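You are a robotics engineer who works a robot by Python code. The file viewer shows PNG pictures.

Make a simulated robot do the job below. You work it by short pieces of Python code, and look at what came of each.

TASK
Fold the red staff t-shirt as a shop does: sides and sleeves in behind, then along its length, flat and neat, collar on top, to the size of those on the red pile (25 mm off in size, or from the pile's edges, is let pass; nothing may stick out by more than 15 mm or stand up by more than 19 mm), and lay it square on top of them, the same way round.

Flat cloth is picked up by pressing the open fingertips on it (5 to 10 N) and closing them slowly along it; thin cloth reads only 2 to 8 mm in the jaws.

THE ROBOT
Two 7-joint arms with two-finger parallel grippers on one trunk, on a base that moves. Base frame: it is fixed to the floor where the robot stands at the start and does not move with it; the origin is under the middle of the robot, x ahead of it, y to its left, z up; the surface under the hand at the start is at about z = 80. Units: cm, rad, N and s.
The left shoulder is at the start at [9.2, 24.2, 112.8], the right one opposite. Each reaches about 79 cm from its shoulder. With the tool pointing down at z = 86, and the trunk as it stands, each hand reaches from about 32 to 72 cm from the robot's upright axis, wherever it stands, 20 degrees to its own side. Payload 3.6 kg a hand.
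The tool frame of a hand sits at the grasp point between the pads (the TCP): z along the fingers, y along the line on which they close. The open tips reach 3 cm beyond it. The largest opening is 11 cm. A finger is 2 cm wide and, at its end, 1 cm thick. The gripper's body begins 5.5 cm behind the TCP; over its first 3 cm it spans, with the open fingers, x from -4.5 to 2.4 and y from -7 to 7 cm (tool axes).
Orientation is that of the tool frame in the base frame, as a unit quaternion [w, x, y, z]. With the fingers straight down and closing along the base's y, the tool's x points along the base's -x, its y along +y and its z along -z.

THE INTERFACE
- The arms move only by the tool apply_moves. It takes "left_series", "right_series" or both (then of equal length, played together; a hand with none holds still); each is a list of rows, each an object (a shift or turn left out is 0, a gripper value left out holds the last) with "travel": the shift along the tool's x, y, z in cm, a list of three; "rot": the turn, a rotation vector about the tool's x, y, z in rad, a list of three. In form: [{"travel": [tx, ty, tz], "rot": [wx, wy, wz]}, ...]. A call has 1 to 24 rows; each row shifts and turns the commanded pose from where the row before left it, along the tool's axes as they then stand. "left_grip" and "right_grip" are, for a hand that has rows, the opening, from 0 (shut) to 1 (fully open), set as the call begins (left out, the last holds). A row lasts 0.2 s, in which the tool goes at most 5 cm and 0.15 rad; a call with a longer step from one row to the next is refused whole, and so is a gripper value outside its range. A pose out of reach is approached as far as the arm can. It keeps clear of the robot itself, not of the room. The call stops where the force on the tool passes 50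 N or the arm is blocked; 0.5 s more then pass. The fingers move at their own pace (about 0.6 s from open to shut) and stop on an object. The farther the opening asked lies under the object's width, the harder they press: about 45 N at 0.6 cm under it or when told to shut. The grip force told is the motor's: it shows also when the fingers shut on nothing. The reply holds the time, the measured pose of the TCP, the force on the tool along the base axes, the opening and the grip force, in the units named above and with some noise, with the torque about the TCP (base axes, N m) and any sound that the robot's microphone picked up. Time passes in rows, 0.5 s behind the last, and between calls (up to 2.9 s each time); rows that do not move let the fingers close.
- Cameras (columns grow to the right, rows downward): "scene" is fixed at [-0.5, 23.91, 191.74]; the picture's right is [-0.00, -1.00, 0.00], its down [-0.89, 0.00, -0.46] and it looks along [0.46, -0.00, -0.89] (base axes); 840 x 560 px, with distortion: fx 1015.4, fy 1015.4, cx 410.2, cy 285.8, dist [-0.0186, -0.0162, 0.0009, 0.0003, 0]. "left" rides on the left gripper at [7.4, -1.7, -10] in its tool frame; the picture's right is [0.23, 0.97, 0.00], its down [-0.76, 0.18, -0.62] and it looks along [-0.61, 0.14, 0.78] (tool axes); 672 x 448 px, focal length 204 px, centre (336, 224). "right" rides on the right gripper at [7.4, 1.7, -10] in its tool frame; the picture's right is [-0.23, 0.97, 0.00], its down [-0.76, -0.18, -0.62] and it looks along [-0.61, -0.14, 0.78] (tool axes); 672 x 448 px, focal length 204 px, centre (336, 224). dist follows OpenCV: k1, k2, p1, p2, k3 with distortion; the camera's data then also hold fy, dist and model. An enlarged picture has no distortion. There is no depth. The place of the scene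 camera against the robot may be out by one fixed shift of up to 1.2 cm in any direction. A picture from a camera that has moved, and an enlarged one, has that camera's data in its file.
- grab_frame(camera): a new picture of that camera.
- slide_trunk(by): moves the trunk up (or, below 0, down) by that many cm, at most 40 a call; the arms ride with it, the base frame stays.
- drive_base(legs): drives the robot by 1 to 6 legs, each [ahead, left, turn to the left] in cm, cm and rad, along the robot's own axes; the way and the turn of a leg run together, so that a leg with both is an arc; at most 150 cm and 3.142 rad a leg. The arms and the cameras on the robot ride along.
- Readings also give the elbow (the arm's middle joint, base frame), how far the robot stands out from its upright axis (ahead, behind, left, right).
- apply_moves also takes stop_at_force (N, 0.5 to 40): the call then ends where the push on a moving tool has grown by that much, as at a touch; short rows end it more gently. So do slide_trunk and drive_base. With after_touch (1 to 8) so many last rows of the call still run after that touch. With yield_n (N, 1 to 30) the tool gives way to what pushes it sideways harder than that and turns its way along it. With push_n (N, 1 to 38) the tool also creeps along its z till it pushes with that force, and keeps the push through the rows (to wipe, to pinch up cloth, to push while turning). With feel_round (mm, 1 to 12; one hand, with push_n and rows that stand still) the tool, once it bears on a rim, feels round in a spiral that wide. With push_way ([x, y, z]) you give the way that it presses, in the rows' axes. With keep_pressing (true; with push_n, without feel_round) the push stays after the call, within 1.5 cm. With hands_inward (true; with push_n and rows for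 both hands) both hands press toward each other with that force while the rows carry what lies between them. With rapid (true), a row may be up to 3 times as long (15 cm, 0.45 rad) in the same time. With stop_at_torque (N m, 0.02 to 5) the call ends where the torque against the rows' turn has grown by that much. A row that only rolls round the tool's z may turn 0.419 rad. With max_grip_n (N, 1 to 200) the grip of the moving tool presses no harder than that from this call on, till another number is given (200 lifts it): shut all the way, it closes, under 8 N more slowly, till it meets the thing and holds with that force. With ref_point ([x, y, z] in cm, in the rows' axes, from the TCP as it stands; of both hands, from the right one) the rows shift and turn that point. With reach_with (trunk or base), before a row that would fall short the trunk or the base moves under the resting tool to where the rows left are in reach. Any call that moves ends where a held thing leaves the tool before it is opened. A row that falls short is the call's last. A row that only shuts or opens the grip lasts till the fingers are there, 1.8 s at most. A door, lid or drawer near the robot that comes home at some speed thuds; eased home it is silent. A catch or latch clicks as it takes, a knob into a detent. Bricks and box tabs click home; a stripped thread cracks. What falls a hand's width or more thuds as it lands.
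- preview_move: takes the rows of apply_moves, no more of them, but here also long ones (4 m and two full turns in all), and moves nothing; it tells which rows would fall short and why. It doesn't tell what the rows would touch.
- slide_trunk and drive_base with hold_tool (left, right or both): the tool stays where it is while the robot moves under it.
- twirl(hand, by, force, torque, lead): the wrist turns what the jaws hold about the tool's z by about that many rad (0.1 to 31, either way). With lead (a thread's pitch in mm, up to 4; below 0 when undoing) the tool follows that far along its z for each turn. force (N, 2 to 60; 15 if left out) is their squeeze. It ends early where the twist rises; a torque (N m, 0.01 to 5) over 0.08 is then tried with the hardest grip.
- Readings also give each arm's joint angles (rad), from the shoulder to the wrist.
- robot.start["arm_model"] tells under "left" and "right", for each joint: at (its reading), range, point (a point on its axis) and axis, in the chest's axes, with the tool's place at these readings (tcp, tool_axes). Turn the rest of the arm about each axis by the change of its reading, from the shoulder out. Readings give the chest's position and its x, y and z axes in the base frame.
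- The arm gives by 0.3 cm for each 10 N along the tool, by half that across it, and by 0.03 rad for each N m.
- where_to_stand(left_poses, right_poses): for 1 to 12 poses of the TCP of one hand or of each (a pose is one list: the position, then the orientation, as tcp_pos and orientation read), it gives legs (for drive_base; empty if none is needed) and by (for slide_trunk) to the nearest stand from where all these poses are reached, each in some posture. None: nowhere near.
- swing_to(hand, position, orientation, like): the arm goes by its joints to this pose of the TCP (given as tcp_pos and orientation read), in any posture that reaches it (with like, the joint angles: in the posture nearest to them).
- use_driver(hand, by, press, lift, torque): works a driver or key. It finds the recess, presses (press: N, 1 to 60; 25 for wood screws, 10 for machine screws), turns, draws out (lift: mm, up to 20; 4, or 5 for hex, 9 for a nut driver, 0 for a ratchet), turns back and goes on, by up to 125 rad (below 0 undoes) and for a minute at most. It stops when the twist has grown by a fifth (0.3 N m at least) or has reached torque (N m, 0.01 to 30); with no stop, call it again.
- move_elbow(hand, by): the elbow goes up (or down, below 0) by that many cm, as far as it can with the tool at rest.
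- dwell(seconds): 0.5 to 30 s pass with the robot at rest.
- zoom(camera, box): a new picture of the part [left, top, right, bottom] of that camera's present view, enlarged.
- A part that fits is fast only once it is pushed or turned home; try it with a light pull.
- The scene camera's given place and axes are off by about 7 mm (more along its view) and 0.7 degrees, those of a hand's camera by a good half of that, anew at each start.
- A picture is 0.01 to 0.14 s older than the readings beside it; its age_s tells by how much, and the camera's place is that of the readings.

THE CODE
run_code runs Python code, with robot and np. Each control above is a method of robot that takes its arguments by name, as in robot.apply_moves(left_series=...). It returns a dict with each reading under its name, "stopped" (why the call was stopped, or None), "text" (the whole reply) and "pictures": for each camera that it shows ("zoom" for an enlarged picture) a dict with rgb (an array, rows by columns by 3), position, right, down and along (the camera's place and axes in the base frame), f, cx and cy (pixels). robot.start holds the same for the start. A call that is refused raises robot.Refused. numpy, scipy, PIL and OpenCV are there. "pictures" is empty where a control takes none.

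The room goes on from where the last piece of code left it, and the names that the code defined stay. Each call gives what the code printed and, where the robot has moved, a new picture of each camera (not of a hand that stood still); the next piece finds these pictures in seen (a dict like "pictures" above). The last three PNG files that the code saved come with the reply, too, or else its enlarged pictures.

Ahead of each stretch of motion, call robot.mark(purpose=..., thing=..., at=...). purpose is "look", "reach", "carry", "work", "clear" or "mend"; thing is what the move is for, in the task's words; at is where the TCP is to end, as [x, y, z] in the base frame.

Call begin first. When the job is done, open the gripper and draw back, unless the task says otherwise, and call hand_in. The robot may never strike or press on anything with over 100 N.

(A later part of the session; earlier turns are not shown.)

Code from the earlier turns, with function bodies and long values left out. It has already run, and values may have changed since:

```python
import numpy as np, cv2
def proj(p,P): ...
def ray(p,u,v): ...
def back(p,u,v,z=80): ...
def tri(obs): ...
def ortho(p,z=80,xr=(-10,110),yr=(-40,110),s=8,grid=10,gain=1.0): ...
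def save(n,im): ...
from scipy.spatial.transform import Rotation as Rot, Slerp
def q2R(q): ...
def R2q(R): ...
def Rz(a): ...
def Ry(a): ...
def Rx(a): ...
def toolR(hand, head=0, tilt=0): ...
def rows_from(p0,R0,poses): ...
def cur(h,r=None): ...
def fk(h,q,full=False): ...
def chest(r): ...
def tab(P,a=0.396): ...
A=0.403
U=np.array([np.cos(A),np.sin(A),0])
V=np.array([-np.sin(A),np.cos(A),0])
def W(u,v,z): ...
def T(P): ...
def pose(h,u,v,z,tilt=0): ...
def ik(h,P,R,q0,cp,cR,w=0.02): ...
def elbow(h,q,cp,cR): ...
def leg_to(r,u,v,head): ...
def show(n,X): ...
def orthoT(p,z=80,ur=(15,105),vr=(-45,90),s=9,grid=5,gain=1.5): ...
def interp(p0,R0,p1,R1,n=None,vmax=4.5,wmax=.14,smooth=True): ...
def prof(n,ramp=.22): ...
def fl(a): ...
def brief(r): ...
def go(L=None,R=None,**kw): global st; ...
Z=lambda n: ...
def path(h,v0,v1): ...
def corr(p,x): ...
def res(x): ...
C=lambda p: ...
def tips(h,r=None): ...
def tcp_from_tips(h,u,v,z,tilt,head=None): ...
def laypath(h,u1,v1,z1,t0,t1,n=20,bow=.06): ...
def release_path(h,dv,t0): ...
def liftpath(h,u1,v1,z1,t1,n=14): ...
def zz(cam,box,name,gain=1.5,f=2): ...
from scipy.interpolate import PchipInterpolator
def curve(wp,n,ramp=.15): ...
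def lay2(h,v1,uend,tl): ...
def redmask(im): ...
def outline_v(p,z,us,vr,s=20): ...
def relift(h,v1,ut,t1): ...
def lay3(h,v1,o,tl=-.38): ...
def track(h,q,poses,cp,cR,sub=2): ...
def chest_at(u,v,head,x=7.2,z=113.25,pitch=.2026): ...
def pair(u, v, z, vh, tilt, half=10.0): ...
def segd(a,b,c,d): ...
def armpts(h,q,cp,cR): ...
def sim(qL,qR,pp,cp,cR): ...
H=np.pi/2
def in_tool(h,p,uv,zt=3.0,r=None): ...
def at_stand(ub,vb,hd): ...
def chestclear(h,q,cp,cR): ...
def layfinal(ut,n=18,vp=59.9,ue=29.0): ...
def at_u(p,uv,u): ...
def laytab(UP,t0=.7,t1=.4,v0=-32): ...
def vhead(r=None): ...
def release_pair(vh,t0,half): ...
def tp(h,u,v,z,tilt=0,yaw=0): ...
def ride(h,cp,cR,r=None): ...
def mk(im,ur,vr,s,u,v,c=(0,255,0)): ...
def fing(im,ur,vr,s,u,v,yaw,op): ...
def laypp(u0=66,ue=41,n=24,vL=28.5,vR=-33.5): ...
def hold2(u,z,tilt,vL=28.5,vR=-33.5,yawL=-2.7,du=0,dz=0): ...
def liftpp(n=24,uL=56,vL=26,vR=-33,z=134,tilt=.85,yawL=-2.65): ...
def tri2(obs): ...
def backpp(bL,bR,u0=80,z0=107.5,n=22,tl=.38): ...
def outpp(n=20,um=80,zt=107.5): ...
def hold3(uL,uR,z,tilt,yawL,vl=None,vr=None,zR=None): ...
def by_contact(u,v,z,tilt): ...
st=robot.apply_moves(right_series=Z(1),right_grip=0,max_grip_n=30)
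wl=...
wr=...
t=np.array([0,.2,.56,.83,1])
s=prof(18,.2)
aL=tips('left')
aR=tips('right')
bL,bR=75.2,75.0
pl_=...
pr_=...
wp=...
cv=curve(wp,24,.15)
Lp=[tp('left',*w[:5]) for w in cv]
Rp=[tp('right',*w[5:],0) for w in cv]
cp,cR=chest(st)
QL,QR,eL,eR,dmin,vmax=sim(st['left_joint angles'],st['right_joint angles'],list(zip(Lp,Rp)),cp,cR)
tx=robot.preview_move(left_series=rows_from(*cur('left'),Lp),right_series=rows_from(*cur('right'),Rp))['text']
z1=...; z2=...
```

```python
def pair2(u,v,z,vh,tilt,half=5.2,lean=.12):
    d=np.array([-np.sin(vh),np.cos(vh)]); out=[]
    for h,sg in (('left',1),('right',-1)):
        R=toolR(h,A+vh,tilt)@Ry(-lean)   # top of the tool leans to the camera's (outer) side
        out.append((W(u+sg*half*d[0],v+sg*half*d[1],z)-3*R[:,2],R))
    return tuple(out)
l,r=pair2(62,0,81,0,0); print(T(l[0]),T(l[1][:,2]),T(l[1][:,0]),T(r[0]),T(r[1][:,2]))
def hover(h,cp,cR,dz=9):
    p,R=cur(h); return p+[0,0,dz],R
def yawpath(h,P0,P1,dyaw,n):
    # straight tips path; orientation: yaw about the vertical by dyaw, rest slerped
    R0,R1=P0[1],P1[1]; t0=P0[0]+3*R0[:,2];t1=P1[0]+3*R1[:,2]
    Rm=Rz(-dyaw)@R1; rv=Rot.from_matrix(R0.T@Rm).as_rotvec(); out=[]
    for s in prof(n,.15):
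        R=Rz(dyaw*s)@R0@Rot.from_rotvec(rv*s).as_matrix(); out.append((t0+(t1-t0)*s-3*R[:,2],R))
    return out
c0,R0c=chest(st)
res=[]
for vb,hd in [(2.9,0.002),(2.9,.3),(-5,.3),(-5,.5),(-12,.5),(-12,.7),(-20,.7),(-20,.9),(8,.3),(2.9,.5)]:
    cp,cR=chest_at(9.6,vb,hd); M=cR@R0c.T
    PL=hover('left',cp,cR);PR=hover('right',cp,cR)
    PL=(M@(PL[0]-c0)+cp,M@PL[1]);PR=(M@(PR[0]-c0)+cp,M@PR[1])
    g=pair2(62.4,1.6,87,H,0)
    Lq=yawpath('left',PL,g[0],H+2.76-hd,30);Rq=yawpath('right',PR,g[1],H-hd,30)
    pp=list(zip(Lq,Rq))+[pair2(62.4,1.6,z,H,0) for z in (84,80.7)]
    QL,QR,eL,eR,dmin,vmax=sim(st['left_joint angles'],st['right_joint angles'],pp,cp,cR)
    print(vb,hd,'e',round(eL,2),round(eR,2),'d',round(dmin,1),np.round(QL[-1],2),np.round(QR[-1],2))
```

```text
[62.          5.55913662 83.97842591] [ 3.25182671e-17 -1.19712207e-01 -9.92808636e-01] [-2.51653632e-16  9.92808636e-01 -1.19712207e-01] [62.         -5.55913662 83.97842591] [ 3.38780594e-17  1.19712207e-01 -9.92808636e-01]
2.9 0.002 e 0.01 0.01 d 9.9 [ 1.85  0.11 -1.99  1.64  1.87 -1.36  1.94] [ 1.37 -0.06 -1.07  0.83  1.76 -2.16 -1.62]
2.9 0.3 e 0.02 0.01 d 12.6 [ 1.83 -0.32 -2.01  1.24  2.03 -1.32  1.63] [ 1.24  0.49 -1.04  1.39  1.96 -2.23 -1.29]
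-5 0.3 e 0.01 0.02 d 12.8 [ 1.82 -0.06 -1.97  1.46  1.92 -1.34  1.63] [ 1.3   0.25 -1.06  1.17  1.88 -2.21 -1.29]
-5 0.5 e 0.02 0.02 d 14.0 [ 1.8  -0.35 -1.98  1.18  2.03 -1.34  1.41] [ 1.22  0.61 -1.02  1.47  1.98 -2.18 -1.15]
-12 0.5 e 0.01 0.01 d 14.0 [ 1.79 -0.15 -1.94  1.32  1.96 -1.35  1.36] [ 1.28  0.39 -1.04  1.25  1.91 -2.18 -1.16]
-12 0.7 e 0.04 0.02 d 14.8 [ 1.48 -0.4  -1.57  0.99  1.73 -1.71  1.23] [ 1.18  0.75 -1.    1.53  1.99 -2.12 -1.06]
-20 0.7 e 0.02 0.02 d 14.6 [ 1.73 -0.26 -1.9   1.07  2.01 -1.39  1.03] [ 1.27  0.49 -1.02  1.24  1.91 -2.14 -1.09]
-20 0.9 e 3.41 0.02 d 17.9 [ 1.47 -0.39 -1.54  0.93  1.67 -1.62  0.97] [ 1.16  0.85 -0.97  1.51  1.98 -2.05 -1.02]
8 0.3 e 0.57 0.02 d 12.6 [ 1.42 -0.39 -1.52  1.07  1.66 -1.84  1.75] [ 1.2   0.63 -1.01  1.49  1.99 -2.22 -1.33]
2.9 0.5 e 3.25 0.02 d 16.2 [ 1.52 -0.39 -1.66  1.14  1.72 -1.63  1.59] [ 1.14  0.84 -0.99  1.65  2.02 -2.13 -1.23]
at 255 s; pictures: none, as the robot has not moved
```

```python
print(st['stands out'])
def liftmid(u,v,n=14,half=5.2,lean=.12):
    wp=[(u,v,80.7,H,0),(u-1,v+3,87,H,.05),(u-3,v+10,95,H,.15),(u-5,v+18,102,H,.25)]
    return [pair2(*w,half,lean) for w in curve(wp,n)]
for ub,vb,hd in [(7,2.9,.3),(7,0,.3),(7,-3,.3),(7,-3,.36),(7,5,.25),(7,2.9,.2)]:
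    cp,cR=chest_at(ub,vb,hd); M=cR@R0c.T
    PL=hover('left',cp,cR);PR=hover('right',cp,cR)
    PL=(M@(PL[0]-c0)+cp,M@PL[1]);PR=(M@(PR[0]-c0)+cp,M@PR[1])
    g=pair2(62.4,1.6,87,H,0)
    Lq=yawpath('left',PL,g[0],H+2.76-hd,30);Rq=yawpath('right',PR,g[1],H-hd,30)
    pp=list(zip(Lq,Rq))+[pair2(62.4,1.6,z,H,0) for z in (84,80.7)]
    QL,QR,eL,eR,dmin,vmax=sim(st['left_joint angles'],st['right_joint angles'],pp,cp,cR)
    print(ub,vb,hd,'pinch e',round(eL,2),round(eR,2),'d',round(dmin,1),np.round(QL[-1],2),np.round(QR[-1],2))
    QL,QR,eL,eR,dmin,vmax=sim(QL[-1],QR[-1],liftmid(62.4,1.6),cp,cR)
    print('     lift e',round(eL,2),round(eR,2),'d',round(dmin,1),np.round(QL[-1],2),np.round(QR[-1],2))
```

```text
[44.0, 31.0, 61.0, 60.0]
7 2.9 0.3 pinch e 0.01 0.01 d 11.9 [ 1.8  -0.36 -2.01  1.09  2.08 -1.35  1.52] [ 1.27  0.44 -1.01  1.25  1.92 -2.22 -1.39]
     lift e 0.0 0.0 d 12.0 [ 2.37  0.12 -1.93  1.67  2.47 -1.74  1.62] [ 1.69  0.12 -1.03  1.12  2.28 -2.28 -1.06]
7 0 0.3 pinch e 0.02 0.02 d 12.0 [ 1.81 -0.26 -1.99  1.19  2.03 -1.34  1.53] [ 1.29  0.35 -1.02  1.17  1.9  -2.21 -1.39]
     lift e 0.0 0.01 d 12.0 [ 2.37  0.2  -1.94  1.71  2.44 -1.75  1.59] [ 1.71  0.01 -1.    0.98  2.21 -2.27 -1.1 ]
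7 -3 0.3 pinch e 0.01 0.02 d 12.0 [ 1.81 -0.17 -1.98  1.28  1.99 -1.34  1.53] [ 1.32  0.26 -1.03  1.07  1.86 -2.19 -1.4 ]
     lift e 0.0 0.01 d 12.1 [ 2.36  0.28 -1.95  1.74  2.41 -1.76  1.55] [ 1.74 -0.11 -0.97  0.8   2.12 -2.24 -1.19]
7 -3 0.36 pinch e 0.02 0.02 d 12.4 [ 1.8  -0.26 -1.98  1.18  2.03 -1.35  1.46] [ 1.29  0.37 -1.02  1.18  1.9  -2.2  -1.34]
     lift e 0.0 0.01 d 12.5 [ 2.34  0.2  -1.93  1.67  2.42 -1.75  1.51] [ 1.71  0.02 -0.99  0.95  2.18 -2.26 -1.09]
7 5 0.25 pinch e 0.01 0.01 d 11.3 [ 1.81 -0.35 -2.01  1.09  2.08 -1.34  1.56] [ 1.28  0.4  -1.01  1.21  1.91 -2.23 -1.44]
     lift e 0.0 0.0 d 11.4 [ 2.39  0.12 -1.94  1.69  2.49 -1.74  1.67] [ 1.69  0.1  -1.03  1.12  2.29 -2.29 -1.08]
7 2.9 0.2 pinch e 0.02 0.02 d 11.0 [ 1.82 -0.21 -2.    1.25  2.02 -1.33  1.63] [ 1.32  0.25 -1.03  1.07  1.86 -2.21 -1.48]
     lift e 0.0 0.01 d 11.1 [ 2.4   0.25 -1.96  1.78  2.46 -1.75  1.69] [ 1.72 -0.07 -0.99  0.91  2.2  -2.28 -1.18]
at 255 s; pictures: none, as the robot has not moved
```

```python
def to_here(P,ub,vb,hd):
    x,y,th=st['robot x, y, heading']; b1=W(ub,vb,0); M=Rz(th-(A+hd))
    return (M@(P[0]-b1)+np.array([x,y,0]),M@P[1])
def test(ub,vb,hd,half,lean):
    PL=hover('left',0,0);PR=hover('right',0,0)
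    g=[to_here(P,ub,vb,hd) for P in pair2(62.4,1.6,87,H,0,half,lean)]
    Lq=[PL]+yawpath('left',PL,g[0],H+2.76-hd,12);Rq=[PR]+yawpath('right',PR,g[1],H-hd,12)
    rest=[pair2(62.4,1.6,80.7,H,0,half,lean)]+liftmid(62.4,1.6,6,half,lean)
    Lq+=[to_here(p[0],ub,vb,hd) for p in rest];Rq+=[to_here(p[1],ub,vb,hd) for p in rest]
    return robot.preview_move(left_series=rows_from(*cur('left'),Lq),right_series=rows_from(*cur('right'),Rq))['text']
for args in [(7,1,.3,5.2,.12),(7,1,.3,5.2,.18),(7,-3,.4,5.2,.12),(7,-3,.4,5.2,.18),(7,-8,.5,5.2,.12),(7,-8,.5,5.2,.06),(7,1,.3,6,.12)]:
    print(args,test(*args)[:420])
```

```text
(7, 1, 0.3, 5.2, 0.12) every row is in reach
(7, 1, 0.3, 5.2, 0.18) every row is in reach
(7, -3, 0.4, 5.2, 0.12) every row is in reach
(7, -3, 0.4, 5.2, 0.18) every row is in reach
(7, -8, 0.5, 5.2, 0.12) every row is in reach
(7, -8, 0.5, 5.2, 0.06) every row is in reach
(7, 1, 0.3, 6, 0.12) every row is in reach
at 256 s; pictures: scene
```

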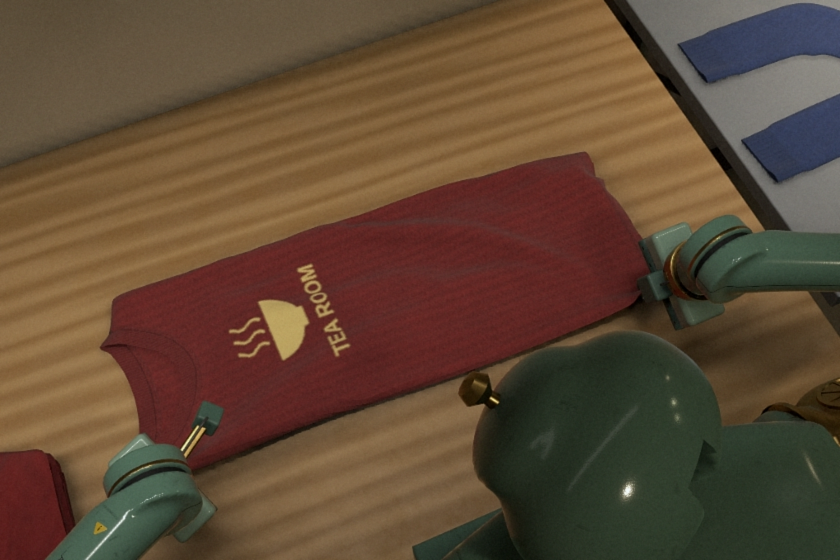

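```python
for args in [(7,1,.3,2,0),(7,1,.3,5.2,0),(7,1,.3,5.2,.06),(7,1,.3,4.5,.12),(7,2.9,.1,5.2,.12)]:
    print(args,test(*args)[:520])
```

```text
(7, 1, 0.3, 2, 0) left hand would fall short: row 12 (row 12: the arm would meet the other arm; short by 3.9 cm and 0.332 rad; another posture of the arm reaches the last pose; with reach_with the robot looks for a place from which the rows are in reach)
right hand would fall short: row 12 (row 12: the arm would meet the other arm; short by 1.7 cm and 0.105 rad; another posture of the arm reaches the last pose; with reach_with the robot looks for a place from which the rows are in reach)
(7, 1, 0.3, 5.2, 0) every row is in reach
(7, 1, 0.3, 5.2, 0.06) every row is in reach
(7, 1, 0.3, 4.5, 0.12) every row is in reach
(7, 2.9, 0.1, 5.2, 0.12) every row is in reach
at 256 s; pictures: scene
```

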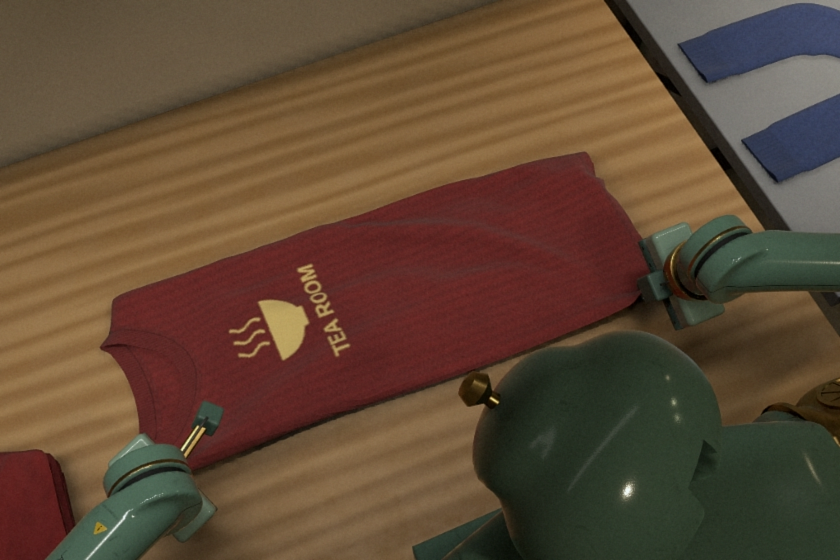

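```python
aL=tips('left');aR=tips('right'); t0=.38
wp=[(0,0,t0),(0,.15,t0*.97),(-.1,.4,t0*.9),(-.4,1.2,t0*.8),(-.6,2.8,t0*.65),(-.3,5.0,t0*.5),(.5,7.2,t0*.35),(1.5,9,t0*.2),(2.6,10.3,t0*.1),(3.6,11,0),(4.2,11.2,0)]
yw=[-2.76]*5+[-2.72,-2.62,-2.49,-2.36,-2.24,-2.16]
Lp=[tp('left',aL[0]+x,aL[1],aL[2]+z,t,y) for (x,z,t),y in zip(wp,yw)]
Rp=[tp('right',aR[0]+x,aR[1],aR[2]+z,t,(y+2.76)*.5) for (x,z,t),y in zip(wp,yw)]
tx=robot.preview_move(left_series=rows_from(*cur('left'),Lp),right_series=rows_from(*cur('right'),Rp))['text']; print(tx[:300])
if tx.startswith('every'):
    robot.mark(purpose='clear',thing='red staff t-shirt',at=[float(x) for x in Lp[-1][0]])
    go(L=Lp,R=Rp,left_grip=4.2/11,right_grip=4.2/11)
    z1=zz('scene',[40,80,700,520],'z1.png',1.9,1.4)
    save('o.png',orthoT(C(z1),81.6,(40,84),(-38,42),13,grid=5,gain=1.9))
```

```text
every row is in reach
left uvz [54.48 34.7  96.11] zaxis [-0.004  0.    -1.   ] xaxis [ 0.831 -0.556 -0.004] F [ 0.1  0.6 -0.2] w 4.17 g 0.1 q [ 1.58  1.15 -1.26  2.01  2.3  -2.14 -2.14]
right uvz [ 54.68 -26.42  96.21] zaxis [ 0.001 -0.001 -1.   ] xaxis [ 0.298 -0.954  0.002] F [-0.4  0.5  0.4] w 4.25 g 0.1 q [ 1.44  1.04 -1.09  2.04  2.34 -2.29 -0.09]
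t 258.5 stopped None chest [ 16.5   2.5 113.3] base [7.29, 6.29, 0.405]
["left joints allow a turn about the tool's z of: [1.222, -5.411]", "right joints allow a turn about the tool's z of: [3.316, -3.316]"]
at 259 s; pictures: scene, right, left, z1.png, o.png
```

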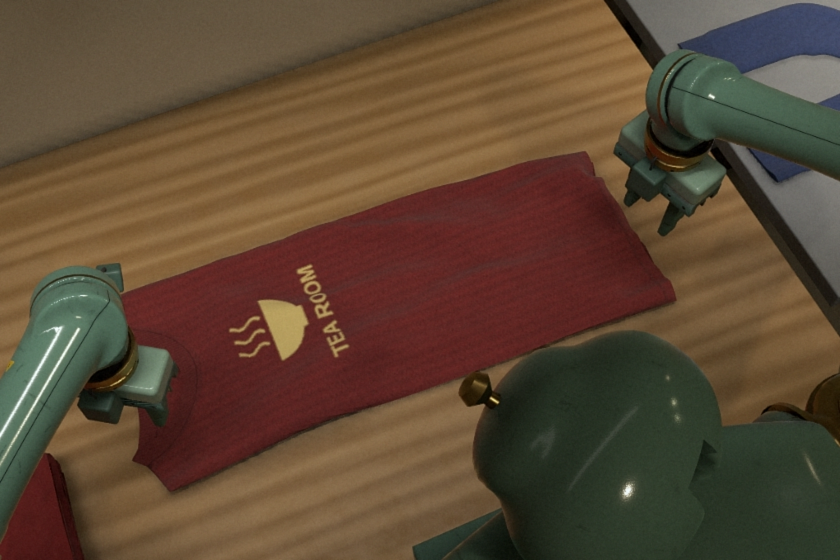

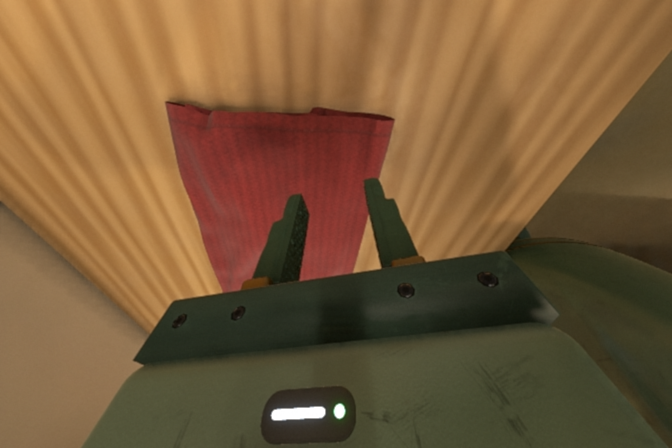

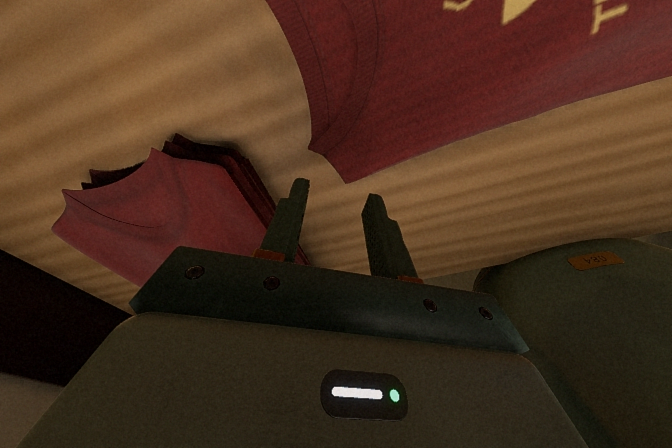

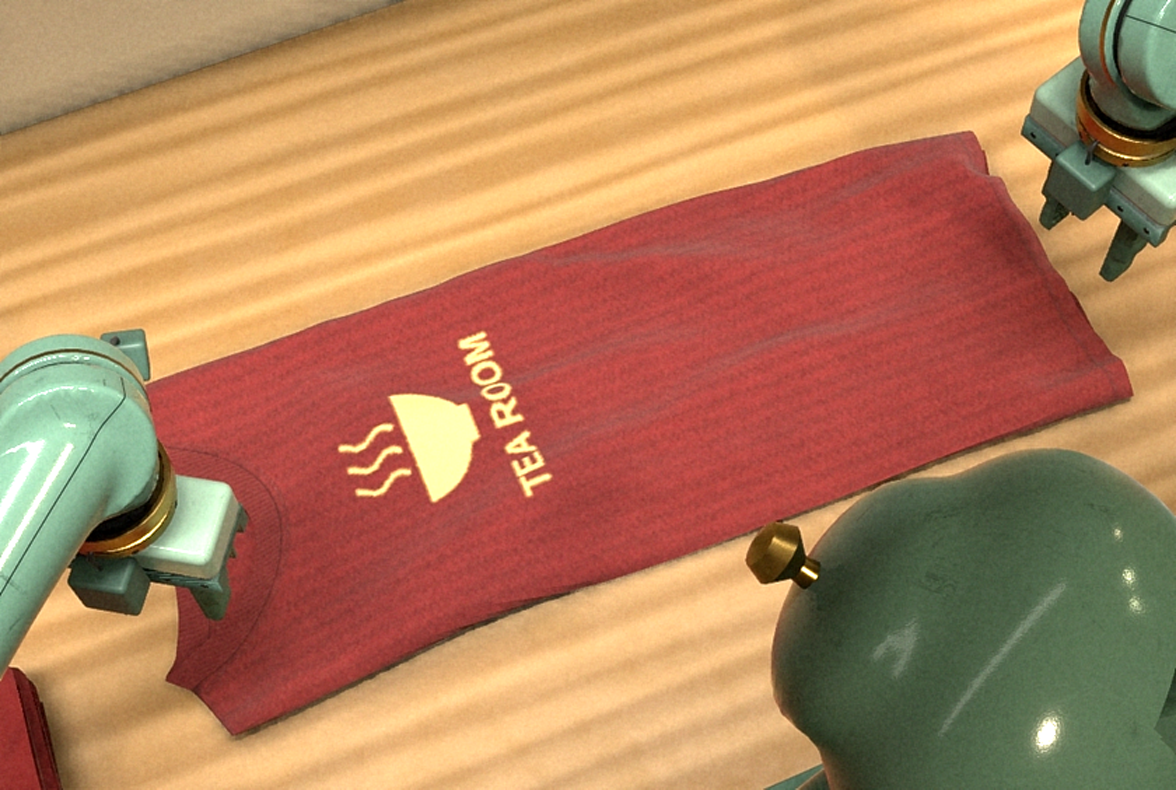

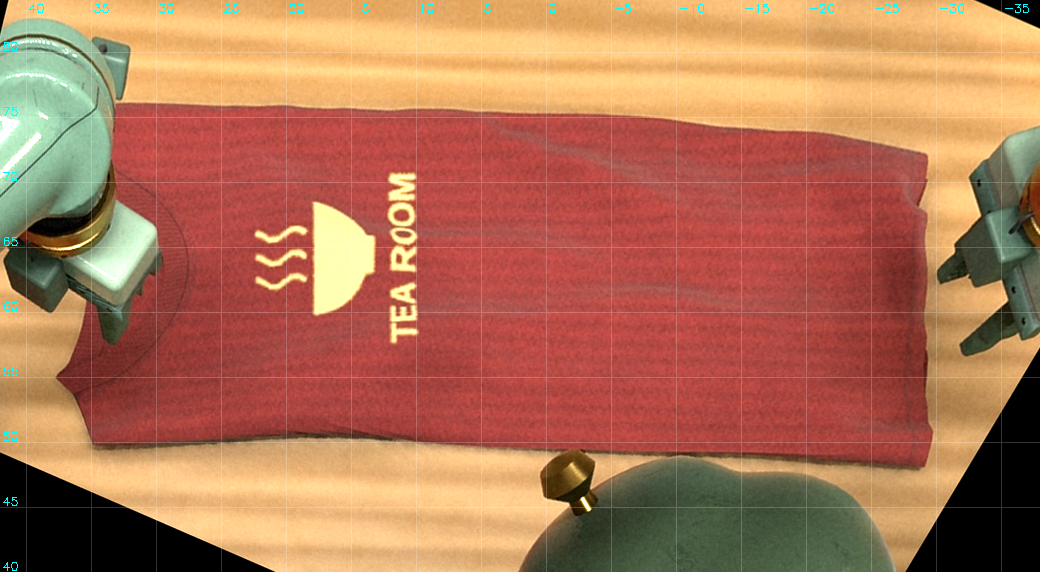

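```python
UC,VC,VH,HALF,LEAN=62.45,1.4,H-.03,5.2,.08
g=pair2(UC,VC,84.6,VH,0,HALF,LEAN)
robot.mark(purpose='reach',thing='red staff t-shirt (cross-fold line)',at=[float(x) for x in pair2(UC,VC,80.7,VH,0,HALF,LEAN)[0][0]])
leg=leg_to(st,7,1,A+.3); print(leg)
st=robot.drive_base(legs=[leg],hold_tool='left'); brief(st)
def yaw_of(h):
    x=T(cur(h)[1][:,0]); base=H if h=='left' else -H
    return np.arctan2(x[1],x[0])-base
yl=yaw_of('left'); yr=yaw_of('right'); print(yl,yr)
n=30
Lq=yawpath('left',cur('left'),g[0],VH-yl,n); Rq=yawpath('right',cur('right'),g[1],VH-yr,n)
# keep the hands high and apart till the left has turned its camera away from the right hand
ss=prof(n,.15)
Lq=[(p+np.array([0,0,1.])*3*np.sin(np.pi*s)+V*5*np.sin(np.pi*s),R) for (p,R),s in zip(Lq,ss)]
Rq=[(p+np.array([0,0,1.])*3*np.sin(np.pi*s)+U*2*np.sin(np.pi*s),R) for (p,R),s in zip(Rq,ss)]
rl=rows_from(*cur('left'),Lq); print(max(np.linalg.norm(r['rot']) for r in rl))
cp,cR=chest(st)
QL,QR,eL,eR,dmin,vmax=sim(st['left_joint angles'],st['right_joint angles'],list(zip(Lq,Rq)),cp,cR); print(eL,eR,dmin,np.round(QL[-1],2),np.round(QR[-1],2))
print([round(float(np.linalg.norm((l[0]+l[1]@[7.4,-1.7,-10])-(r[0]+r[1]@[0,0,-10]))),1) for l,r in zip(Lq,Rq)])
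print(robot.preview_move(left_series=rows_from(*cur('left'),Lq[1::2]),right_series=rows_from(*cur('right'),Rq[1::2]))['text'][:400])
```

```text
[-2.447007800334427, -1.5841885179380815, 0.29800000000000004]
left uvz [54.67 34.65 96.1 ] zaxis [ 0.003  0.001 -1.   ] xaxis [ 0.829 -0.559  0.002] F [ 0.1  0.3 -0.1] w 4.17 g 0.1 q [ 1.62  0.61 -1.28  1.58  2.23 -2.22 -2.31]
right uvz [ 58.96 -13.81  96.2 ] zaxis [ 0.003  0.    -1.   ] xaxis [ 0.561 -0.828  0.001] F [ 0.1  0.4 -0.1] w 4.25 g 0.2 q [ 1.44  1.04 -1.09  2.04  2.34 -2.29 -0.09]
t 261.8 stopped None chest [ 14.1   2.8 113.3] base [6.1, 3.35, 0.7]
-2.164175976012525 0.5958046717940653
0.14501581024667917
0.0158106300522511 0.01977215901275162 10.782123221335771 [ 1.95 -0.3  -2.05  1.17  2.26 -1.33  1.43] [ 1.25  0.35 -0.85  1.29  1.97 -2.47 -1.17]
[45.8, 45.7, 45.6, 45.4, 45.3, 45.1, 44.8, 44.5, 44.1, 43.5, 42.9, 42.1, 41.1, 40.0, 38.7, 37.3, 35.8, 34.1, 32.3, 30.4, 28.5, 26.6, 24.7, 23.1, 21.7, 20.6, 20.1, 20.0, 19.9, 19.9]
every row is in reach
at 262 s; pictures: scene, right
```

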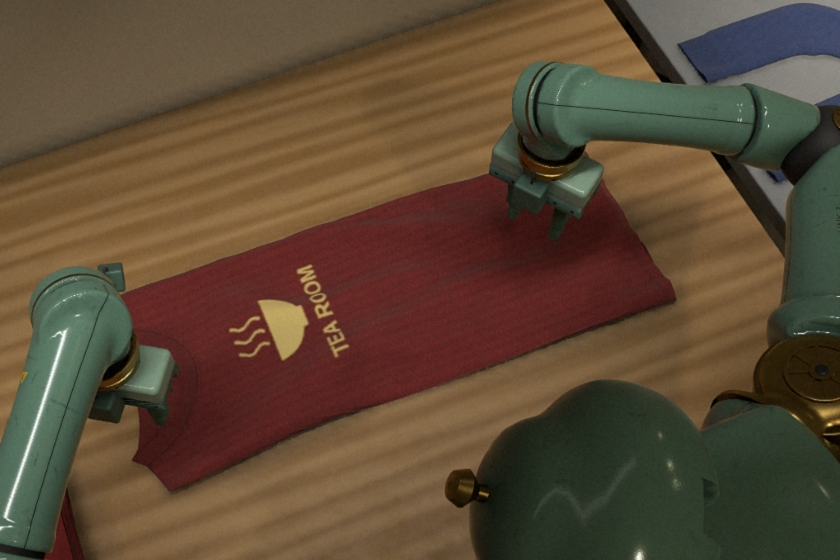

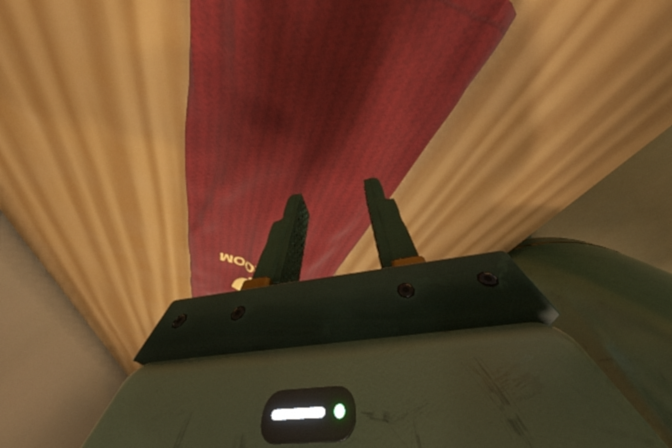

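```python
n=24
Lq=yawpath('left',cur('left'),g[0],VH-yl,n); Rq=yawpath('right',cur('right'),g[1],VH-yr,n)
ss=prof(n,.15)
Lq=[(p+np.array([0,0,1.])*3*np.sin(np.pi*s)+V*5*np.sin(np.pi*s),R) for (p,R),s in zip(Lq,ss)]
Rq=[(p+np.array([0,0,1.])*3*np.sin(np.pi*s)+U*2*np.sin(np.pi*s),R) for (p,R),s in zip(Rq,ss)]
tx=robot.preview_move(left_series=rows_from(*cur('left'),Lq),right_series=rows_from(*cur('right'),Rq))['text']; print(tx[:300])
if tx.startswith('every'):
    go(L=Lq,R=Rq,left_grip=6.6/11,right_grip=6.6/11,rapid=True)
    print(tips('left'),tips('right'))
    pl=robot.grab_frame(camera='left')['pictures']['left'];pr=robot.grab_frame(camera='right')['pictures']['right']
    ur,vr,s=(44,80),(-18,22),22
    for nm,p in (('ol.png',pl),('or.png',pr)):
        im=orthoT(p,81.3,ur,vr,s,grid=2,gain=2.2 if nm=='ol.png' else 1.6)
        for h in ('left','right'):
            a=tips(h); fing(im,ur,vr,s,a[0],a[1],VH,6.6)
        save(nm,im)
```

```text
every row is in reach
left uvz [57.07  1.58 87.56] zaxis [ 0.084  0.002 -0.996] xaxis [-0.996  0.029 -0.084] F [0.3 0.5 0. ] w 6.55 g 0.1 q [ 1.92 -0.28 -2.    1.18  2.21 -1.38  1.47]
right uvz [67.92  1.25 87.56] zaxis [-0.082 -0.002 -0.997] xaxis [ 0.996 -0.029 -0.082] F [-0.2  0.3 -0.3] w 6.63 g 0.0 q [ 1.26  0.36 -0.87  1.29  1.97 -2.46 -1.17]
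t 267.0 stopped None chest [ 14.1   2.8 113.3] base [6.1, 3.35, 0.7]
["left joints allow a turn about the tool's z of: [4.712, -1.571]", "right joints allow a turn about the tool's z of: [4.887, -1.92]"]
[57.32621399  1.58978091 84.57067851] [67.67557545  1.24527322 84.57019368]
at 267 s; pictures: scene, right, left, ol.png, or.png
```

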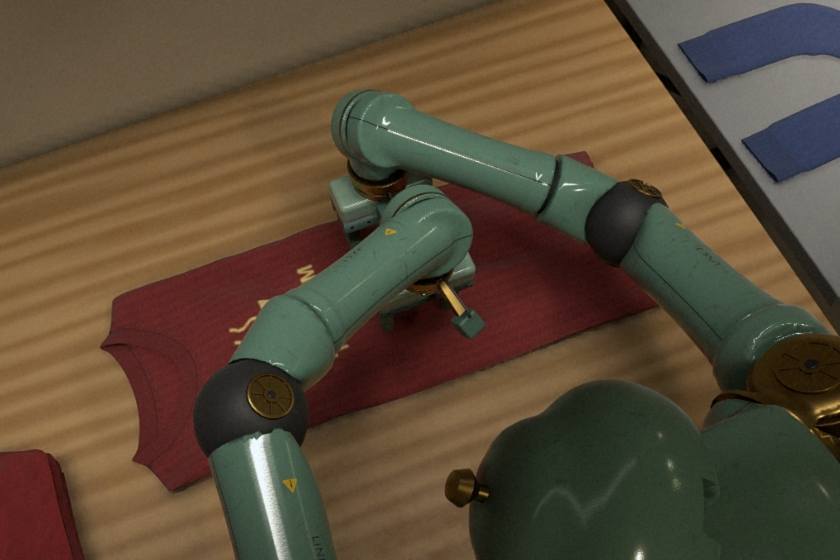

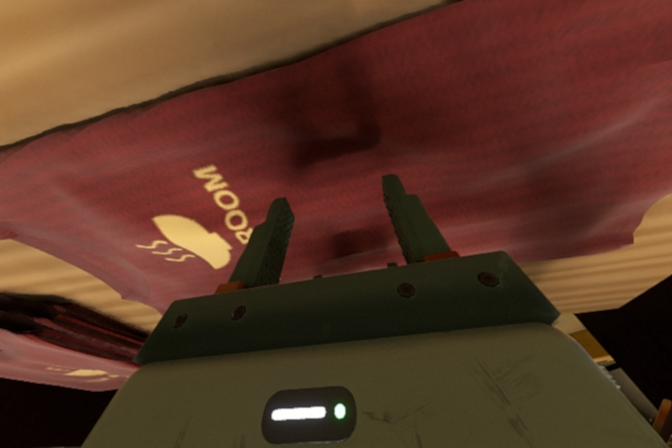

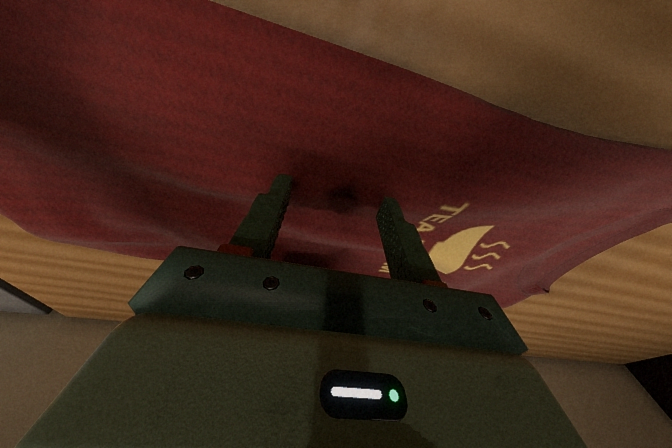

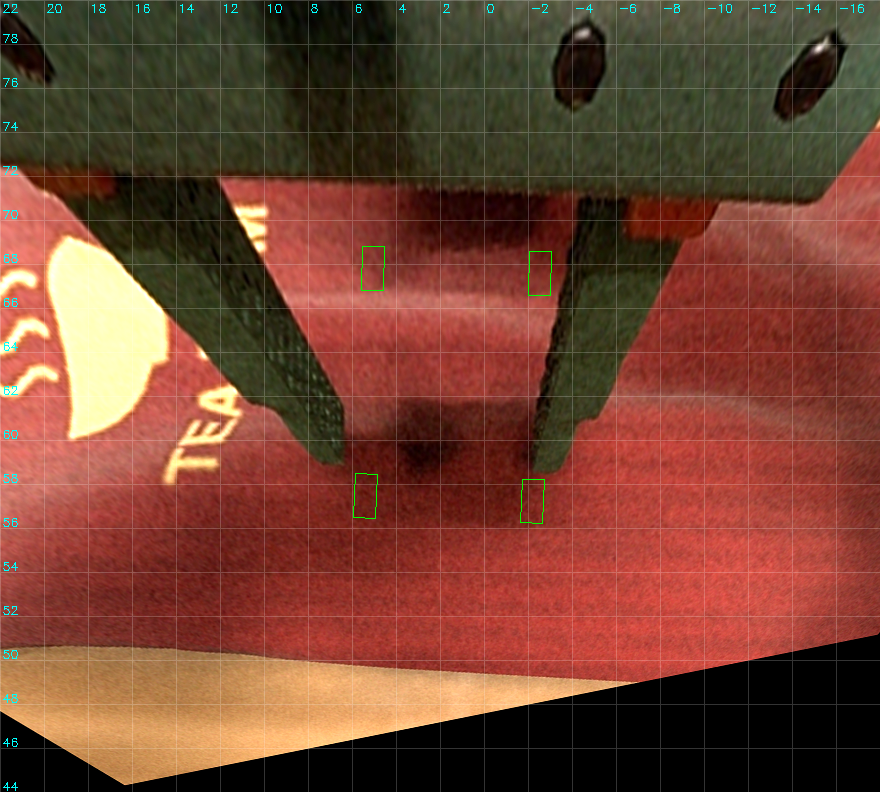

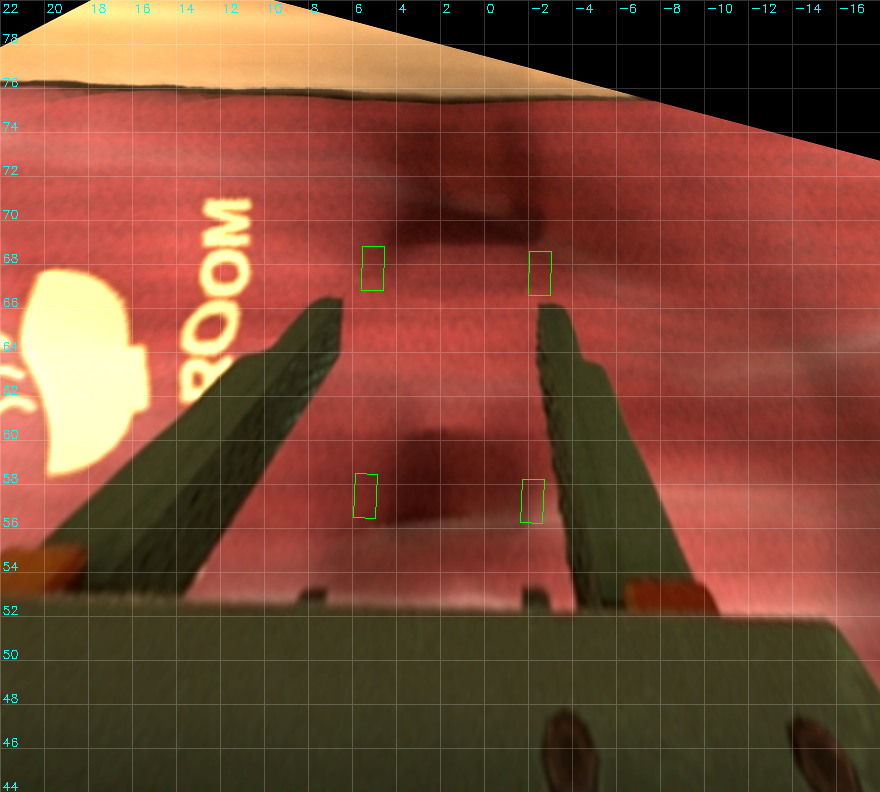

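```python
za=zz('left',[400,160,580,300],'za.png',2.6,1.2)
zb=zz('right',[100,140,280,300],'zb.png',1.6,1.2)
zc=robot.zoom(camera='scene',box=[80,270,280,510])['pictures']['zoom']
save('o.png',orthoT(C(zc),81.3,(46,80),(20,44),24,grid=1,gain=1.9))
```

```text
at 267 s; pictures: za.png, zb.png, o.png
```

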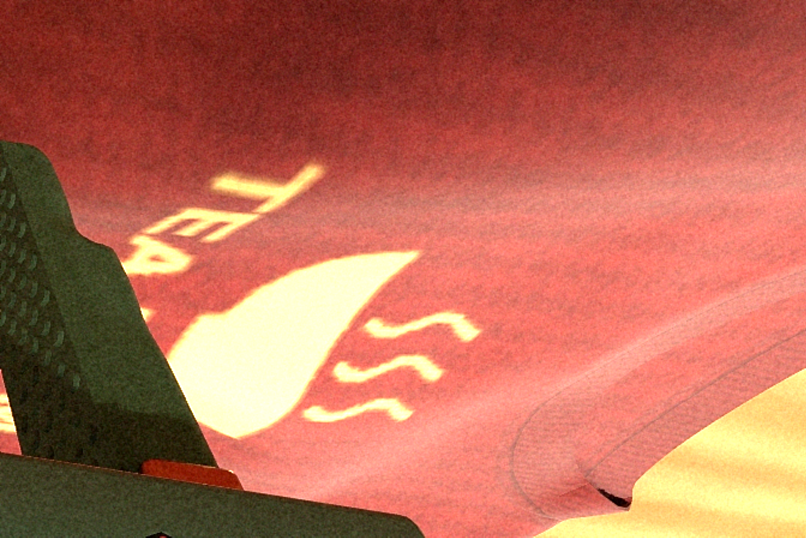

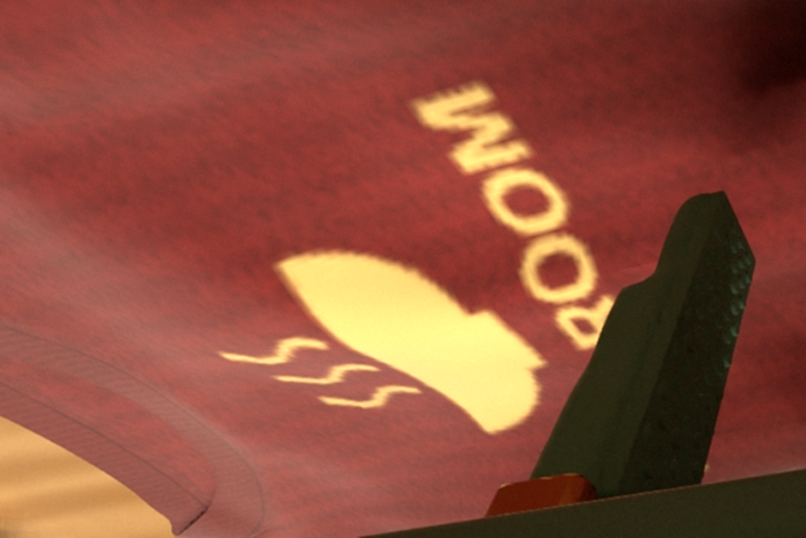

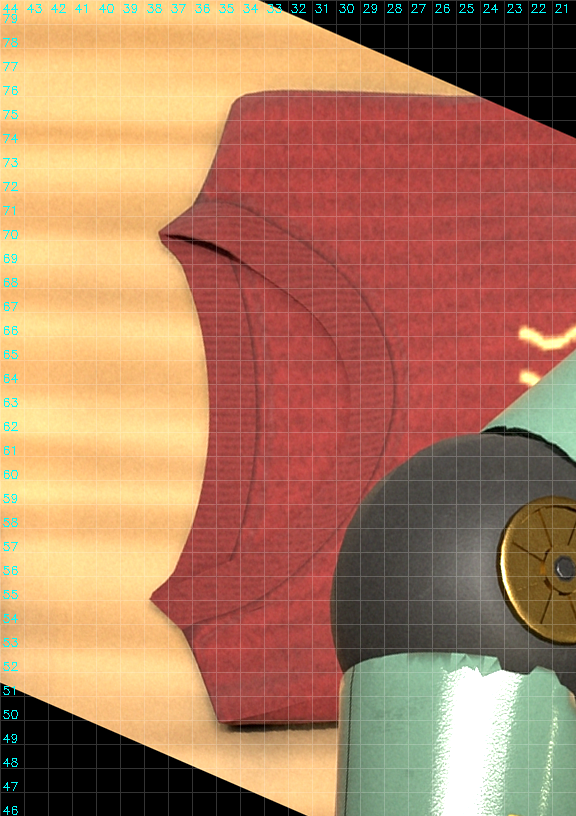

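```python
S=C(z1); k=1.4
print('T foot',tri2([(S,551/k,479/k),(za,214/1.2,182/1.2)]))
print('bowl near corner',tri2([(S,433/k,502/k),(za,420/1.2,252/1.2),(zb,492/1.2,434/1.2)]),tri2([(za,420/1.2,252/1.2),(zb,492/1.2,434/1.2)]),T(back(S,433/k,502/k,82)))
print('bowl far corner',tri2([(S,389/k,396/k),(za,238/1.2,438/1.2),(zb,276/1.2,265/1.2)]),tri2([(za,238/1.2,438/1.2),(zb,276/1.2,265/1.2)]),T(back(S,389/k,396/k,82)))
print('M foot',tri2([(S,484/k,331/k),(zb,484/1.2,84/1.2)]))
```

```text
T foot (array([57.24365783, 10.16978633, 83.88764849]), [0.09, 0.09])
bowl near corner (array([59.50052024, 17.96238912, 82.29984638]), [0.16, 0.16, 0.29]) (array([59.53357464, 18.14017172, 82.22585756]), [0.2, 0.2]) [59.55919463 17.80975196 82.        ]
bowl far corner (array([68.10147623, 18.06789913, 82.46580149]), [0.22, 0.22, 0.4]) (array([68.20774123, 18.32932319, 82.35822392]), [0.27, 0.27]) [68.21737383 17.86565502 82.        ]
M foot (array([70.81804699, 10.1825768 , 81.57219484]), [0.24, 0.24])
at 267 s; pictures: none, as the robot has not moved
```

```python
def og(p,z,ur,vr,s):
    Hh=int((ur[1]-ur[0])*s);Wd=int((vr[1]-vr[0])*s)
    X=ur[1]-(np.arange(Hh)+.5)/s; Y=vr[1]-(np.arange(Wd)+.5)/s
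    XX,YY=np.meshgrid(X,Y,indexing='ij')
    uv=np.nan_to_num(proj(p,XX[...,None]*U+YY[...,None]*V+np.array([0,0,z])),nan=-100).astype(np.float32)
    g=cv2.GaussianBlur(p['rgb'][...,0].astype(np.float32)+.5*p['rgb'][...,1],(0,0),1.0)
    return cv2.remap(g,uv[...,0],uv[...,1],cv2.INTER_LINEAR)
def hp(g,a=1.5,b=7):
    g=np.log(g+5); x=cv2.GaussianBlur(g,(0,0),a)-cv2.GaussianBlur(g,(0,0),b); return x
def sweep(pa,pb,ur,vr,s=10,zs=np.arange(80,85.6,.15),win=14):
    sc=[]
    for z in zs:
        a=hp(og(pa,z,ur,vr,s));b=hp(og(pb,z,ur,vr,s))
        G=lambda x:cv2.GaussianBlur(x,(0,0),win)
        sc.append(G(a*b)/np.sqrt(G(a*a)*G(b*b)+1e-12))
    sc=np.array(sc); return zs[sc.argmax(0)],sc.max(0)
zl=robot.zoom(camera='left',box=[250,20,672,300])['pictures']['zoom']
save('a.png',cv2.resize(np.clip(zl['rgb']*2.6,0,255).astype(np.uint8),None,fx=1.5,fy=1.5))
ur,vr=(48,66),(-10,30)
zz_,sc=sweep(S,zl,ur,vr)
print('      ',' '.join('%5d'%v for v in range(28,-10,-3)))
for u in range(64,48,-2):
    print(u,'  ',' '.join(('%5.1f'%zz_[int((ur[1]-u)*10),int((vr[1]-v)*10)] if sc[int((ur[1]-u)*10),int((vr[1]-v)*10)]>.3 else '    .') for v in range(28,-10,-3)))
zr=zz('right',[0,150,330,330],'b.png',1.8,1.5)
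```

```text
28    25    22    19    16    13    10     7     4     1    -2    -5    -8
64        .  82.0  82.1  82.4  82.6  82.6     .     .  83.9  83.9     .     .     .
62        .  81.8  82.0  82.1  82.3  82.4  80.0     .     .     .     .     .     .
60        .  81.8  81.8  82.1  82.3  82.4  82.7     .     .     .     .     .     .
58        .  81.8  82.0  82.1  82.3  83.6  83.2     .     .     .     .     .     .
56        .     .     .  82.1  82.3  83.8  83.8     .     .     .     .     .     .
54        .  80.0  80.3  80.6  80.8  83.9  83.9  82.0  82.0     .     .     .     .
52        .  80.0  80.0  80.5  80.6  80.9  81.2  81.4  81.4  81.4     .     .     .
50        .     .  80.0  80.5  80.6  80.9  81.2  81.2  81.2  85.3  84.5     .     .
at 267 s; pictures: a.png, b.png
```

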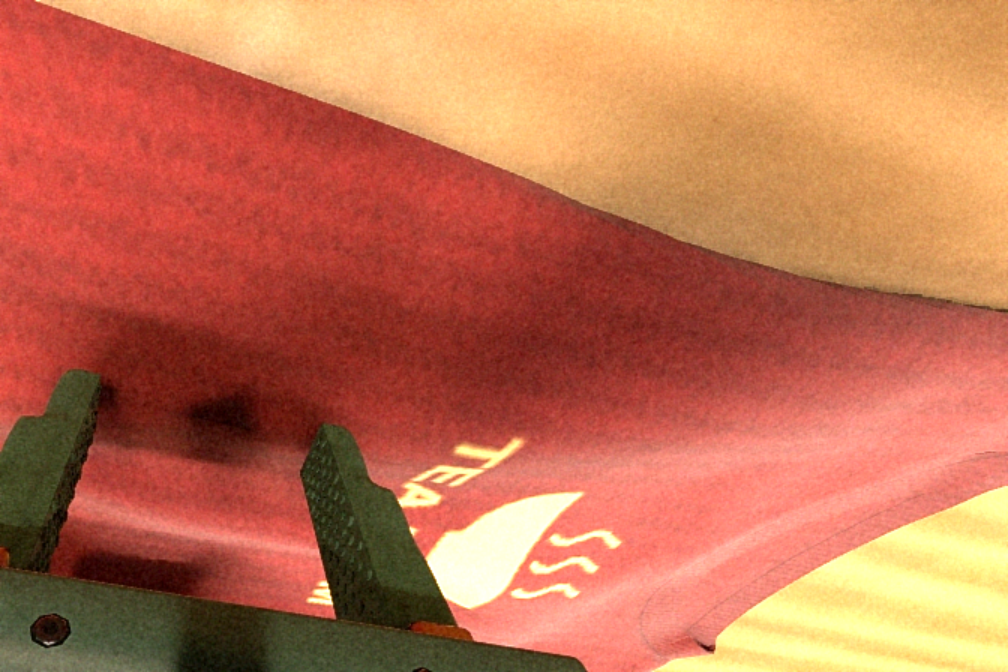

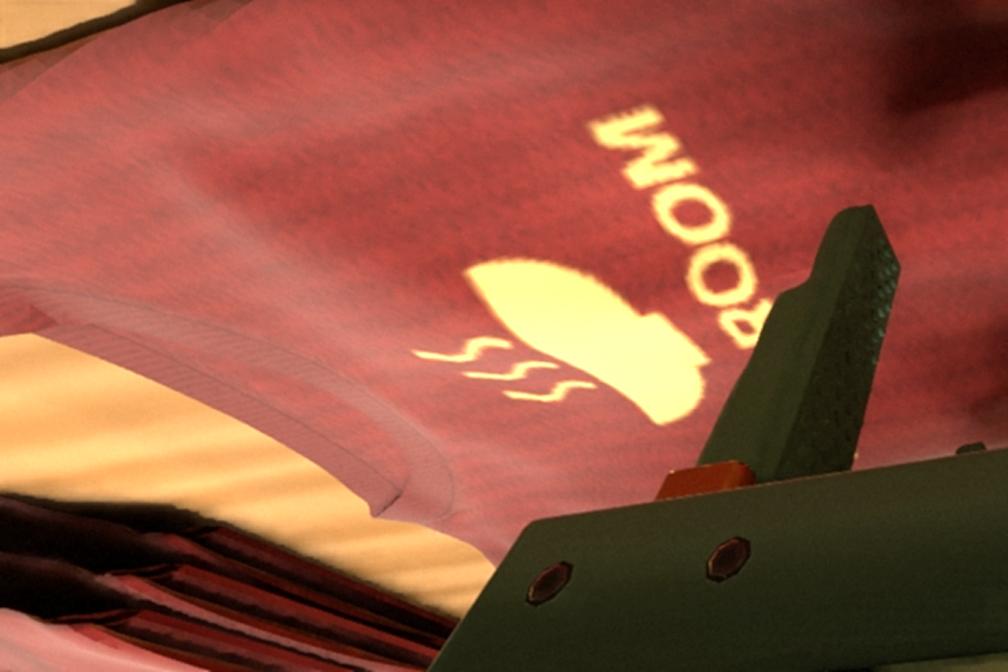

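```python
UC,VC,HALF=62.65,1.65,5.25
pp=[pair2(UC,VC,z,VH,0,HALF,LEAN) for z in (83.9,82.9,82.1,81.8)]
go(L=[p[0] for p in pp],R=[p[1] for p in pp])
pp=[pair2(UC,VC,z,VH,0,HALF,LEAN) for z in (81.4,81.0,80.6,80.2)]
go(L=[p[0] for p in pp],R=[p[1] for p in pp],stop_at_force=3)
st=robot.apply_moves(left_series=Z(7),right_series=Z(7),push_n=8); brief(st)
print(tips('left'),tips('right'))
```

```text
left uvz [57.1  1.8 84.8] zaxis [ 0.08  -0.007 -0.997] xaxis [-0.996  0.026 -0.08 ] F [0.4 0.4 0.2] w 6.59 g 0.1 q [ 1.86 -0.28 -2.02  1.15  2.15 -1.34  1.45]
right uvz [68.17  1.41 84.8 ] zaxis [-0.079  0.005 -0.997] xaxis [ 0.996 -0.03  -0.079] F [-0.1 -0.1  0. ] w 6.63 g 0.0 q [ 1.2   0.33 -0.83  1.25  1.84 -2.39 -1.27]
t 268.2 stopped None chest [ 14.1   2.8 113.3] base [6.1, 3.35, 0.7]
["left joints allow a turn about the tool's z of: [4.538, -1.571]", "right joints allow a turn about the tool's z of: [4.538, -1.745]"]
left uvz [57.23  1.81 83.96] zaxis [ 0.072 -0.006 -0.997] xaxis [-0.997  0.037 -0.073] F [0.4 0.4 2. ] w 6.55 g 0.2 q [ 1.8  -0.28 -1.98  1.12  2.11 -1.38  1.44]
right uvz [68.1   1.55 83.85] zaxis [-0.076  0.007 -0.997] xaxis [ 0.997 -0.03  -0.076] F [0.4 0.3 1.1] w 6.63 g 0.0 q [ 1.17  0.31 -0.8   1.24  1.79 -2.38 -1.3 ]
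t 269.6 stopped stopped in row 4 (left hand): the force on the tool changed by as much as was asked; the commanded pose now lies on the row's line, as far along as the tool got chest [ 14.    2.8 113.3] base [6.1, 3.35, 0.7]
["left joints allow a turn about the tool's z of: [4.538, -1.571]", "right joints allow a turn about the tool's z of: [4.363, -1.745]", "stopped in row 4 (left hand): the force on the tool changed by as much as was asked; the commanded pose now lies on the row's line, as far along as the tool got"]
left uvz [57.24  1.82 83.81] zaxis [ 0.074 -0.006 -0.997] xaxis [-0.997  0.034 -0.075] F [-0.   0.8  8.3] w 6.55 g 0.1 q [ 1.79 -0.28 -1.98  1.12  2.11 -1.38  1.44]
right uvz [68.05  1.55 83.69] zaxis [-0.072  0.006 -0.997] xaxis [ 0.997 -0.028 -0.073] F [ 2.3 -0.9  7.6] w 6.63 g 0.0 q [ 1.17  0.31 -0.8   1.24  1.78 -2.38 -1.3 ]
t 271.2 stopped None chest [ 14.    2.8 113.3] base [6.1, 3.35, 0.7]
["left joints allow a turn about the tool's z of: [3.84, -1.396]", "right joints allow a turn about the tool's z of: [4.363, -1.745]"]
[57.46154217  1.79900839 80.81837064] [67.83082346  1.56378079 80.69792409]
at 271 s; pictures: scene, right, left
```

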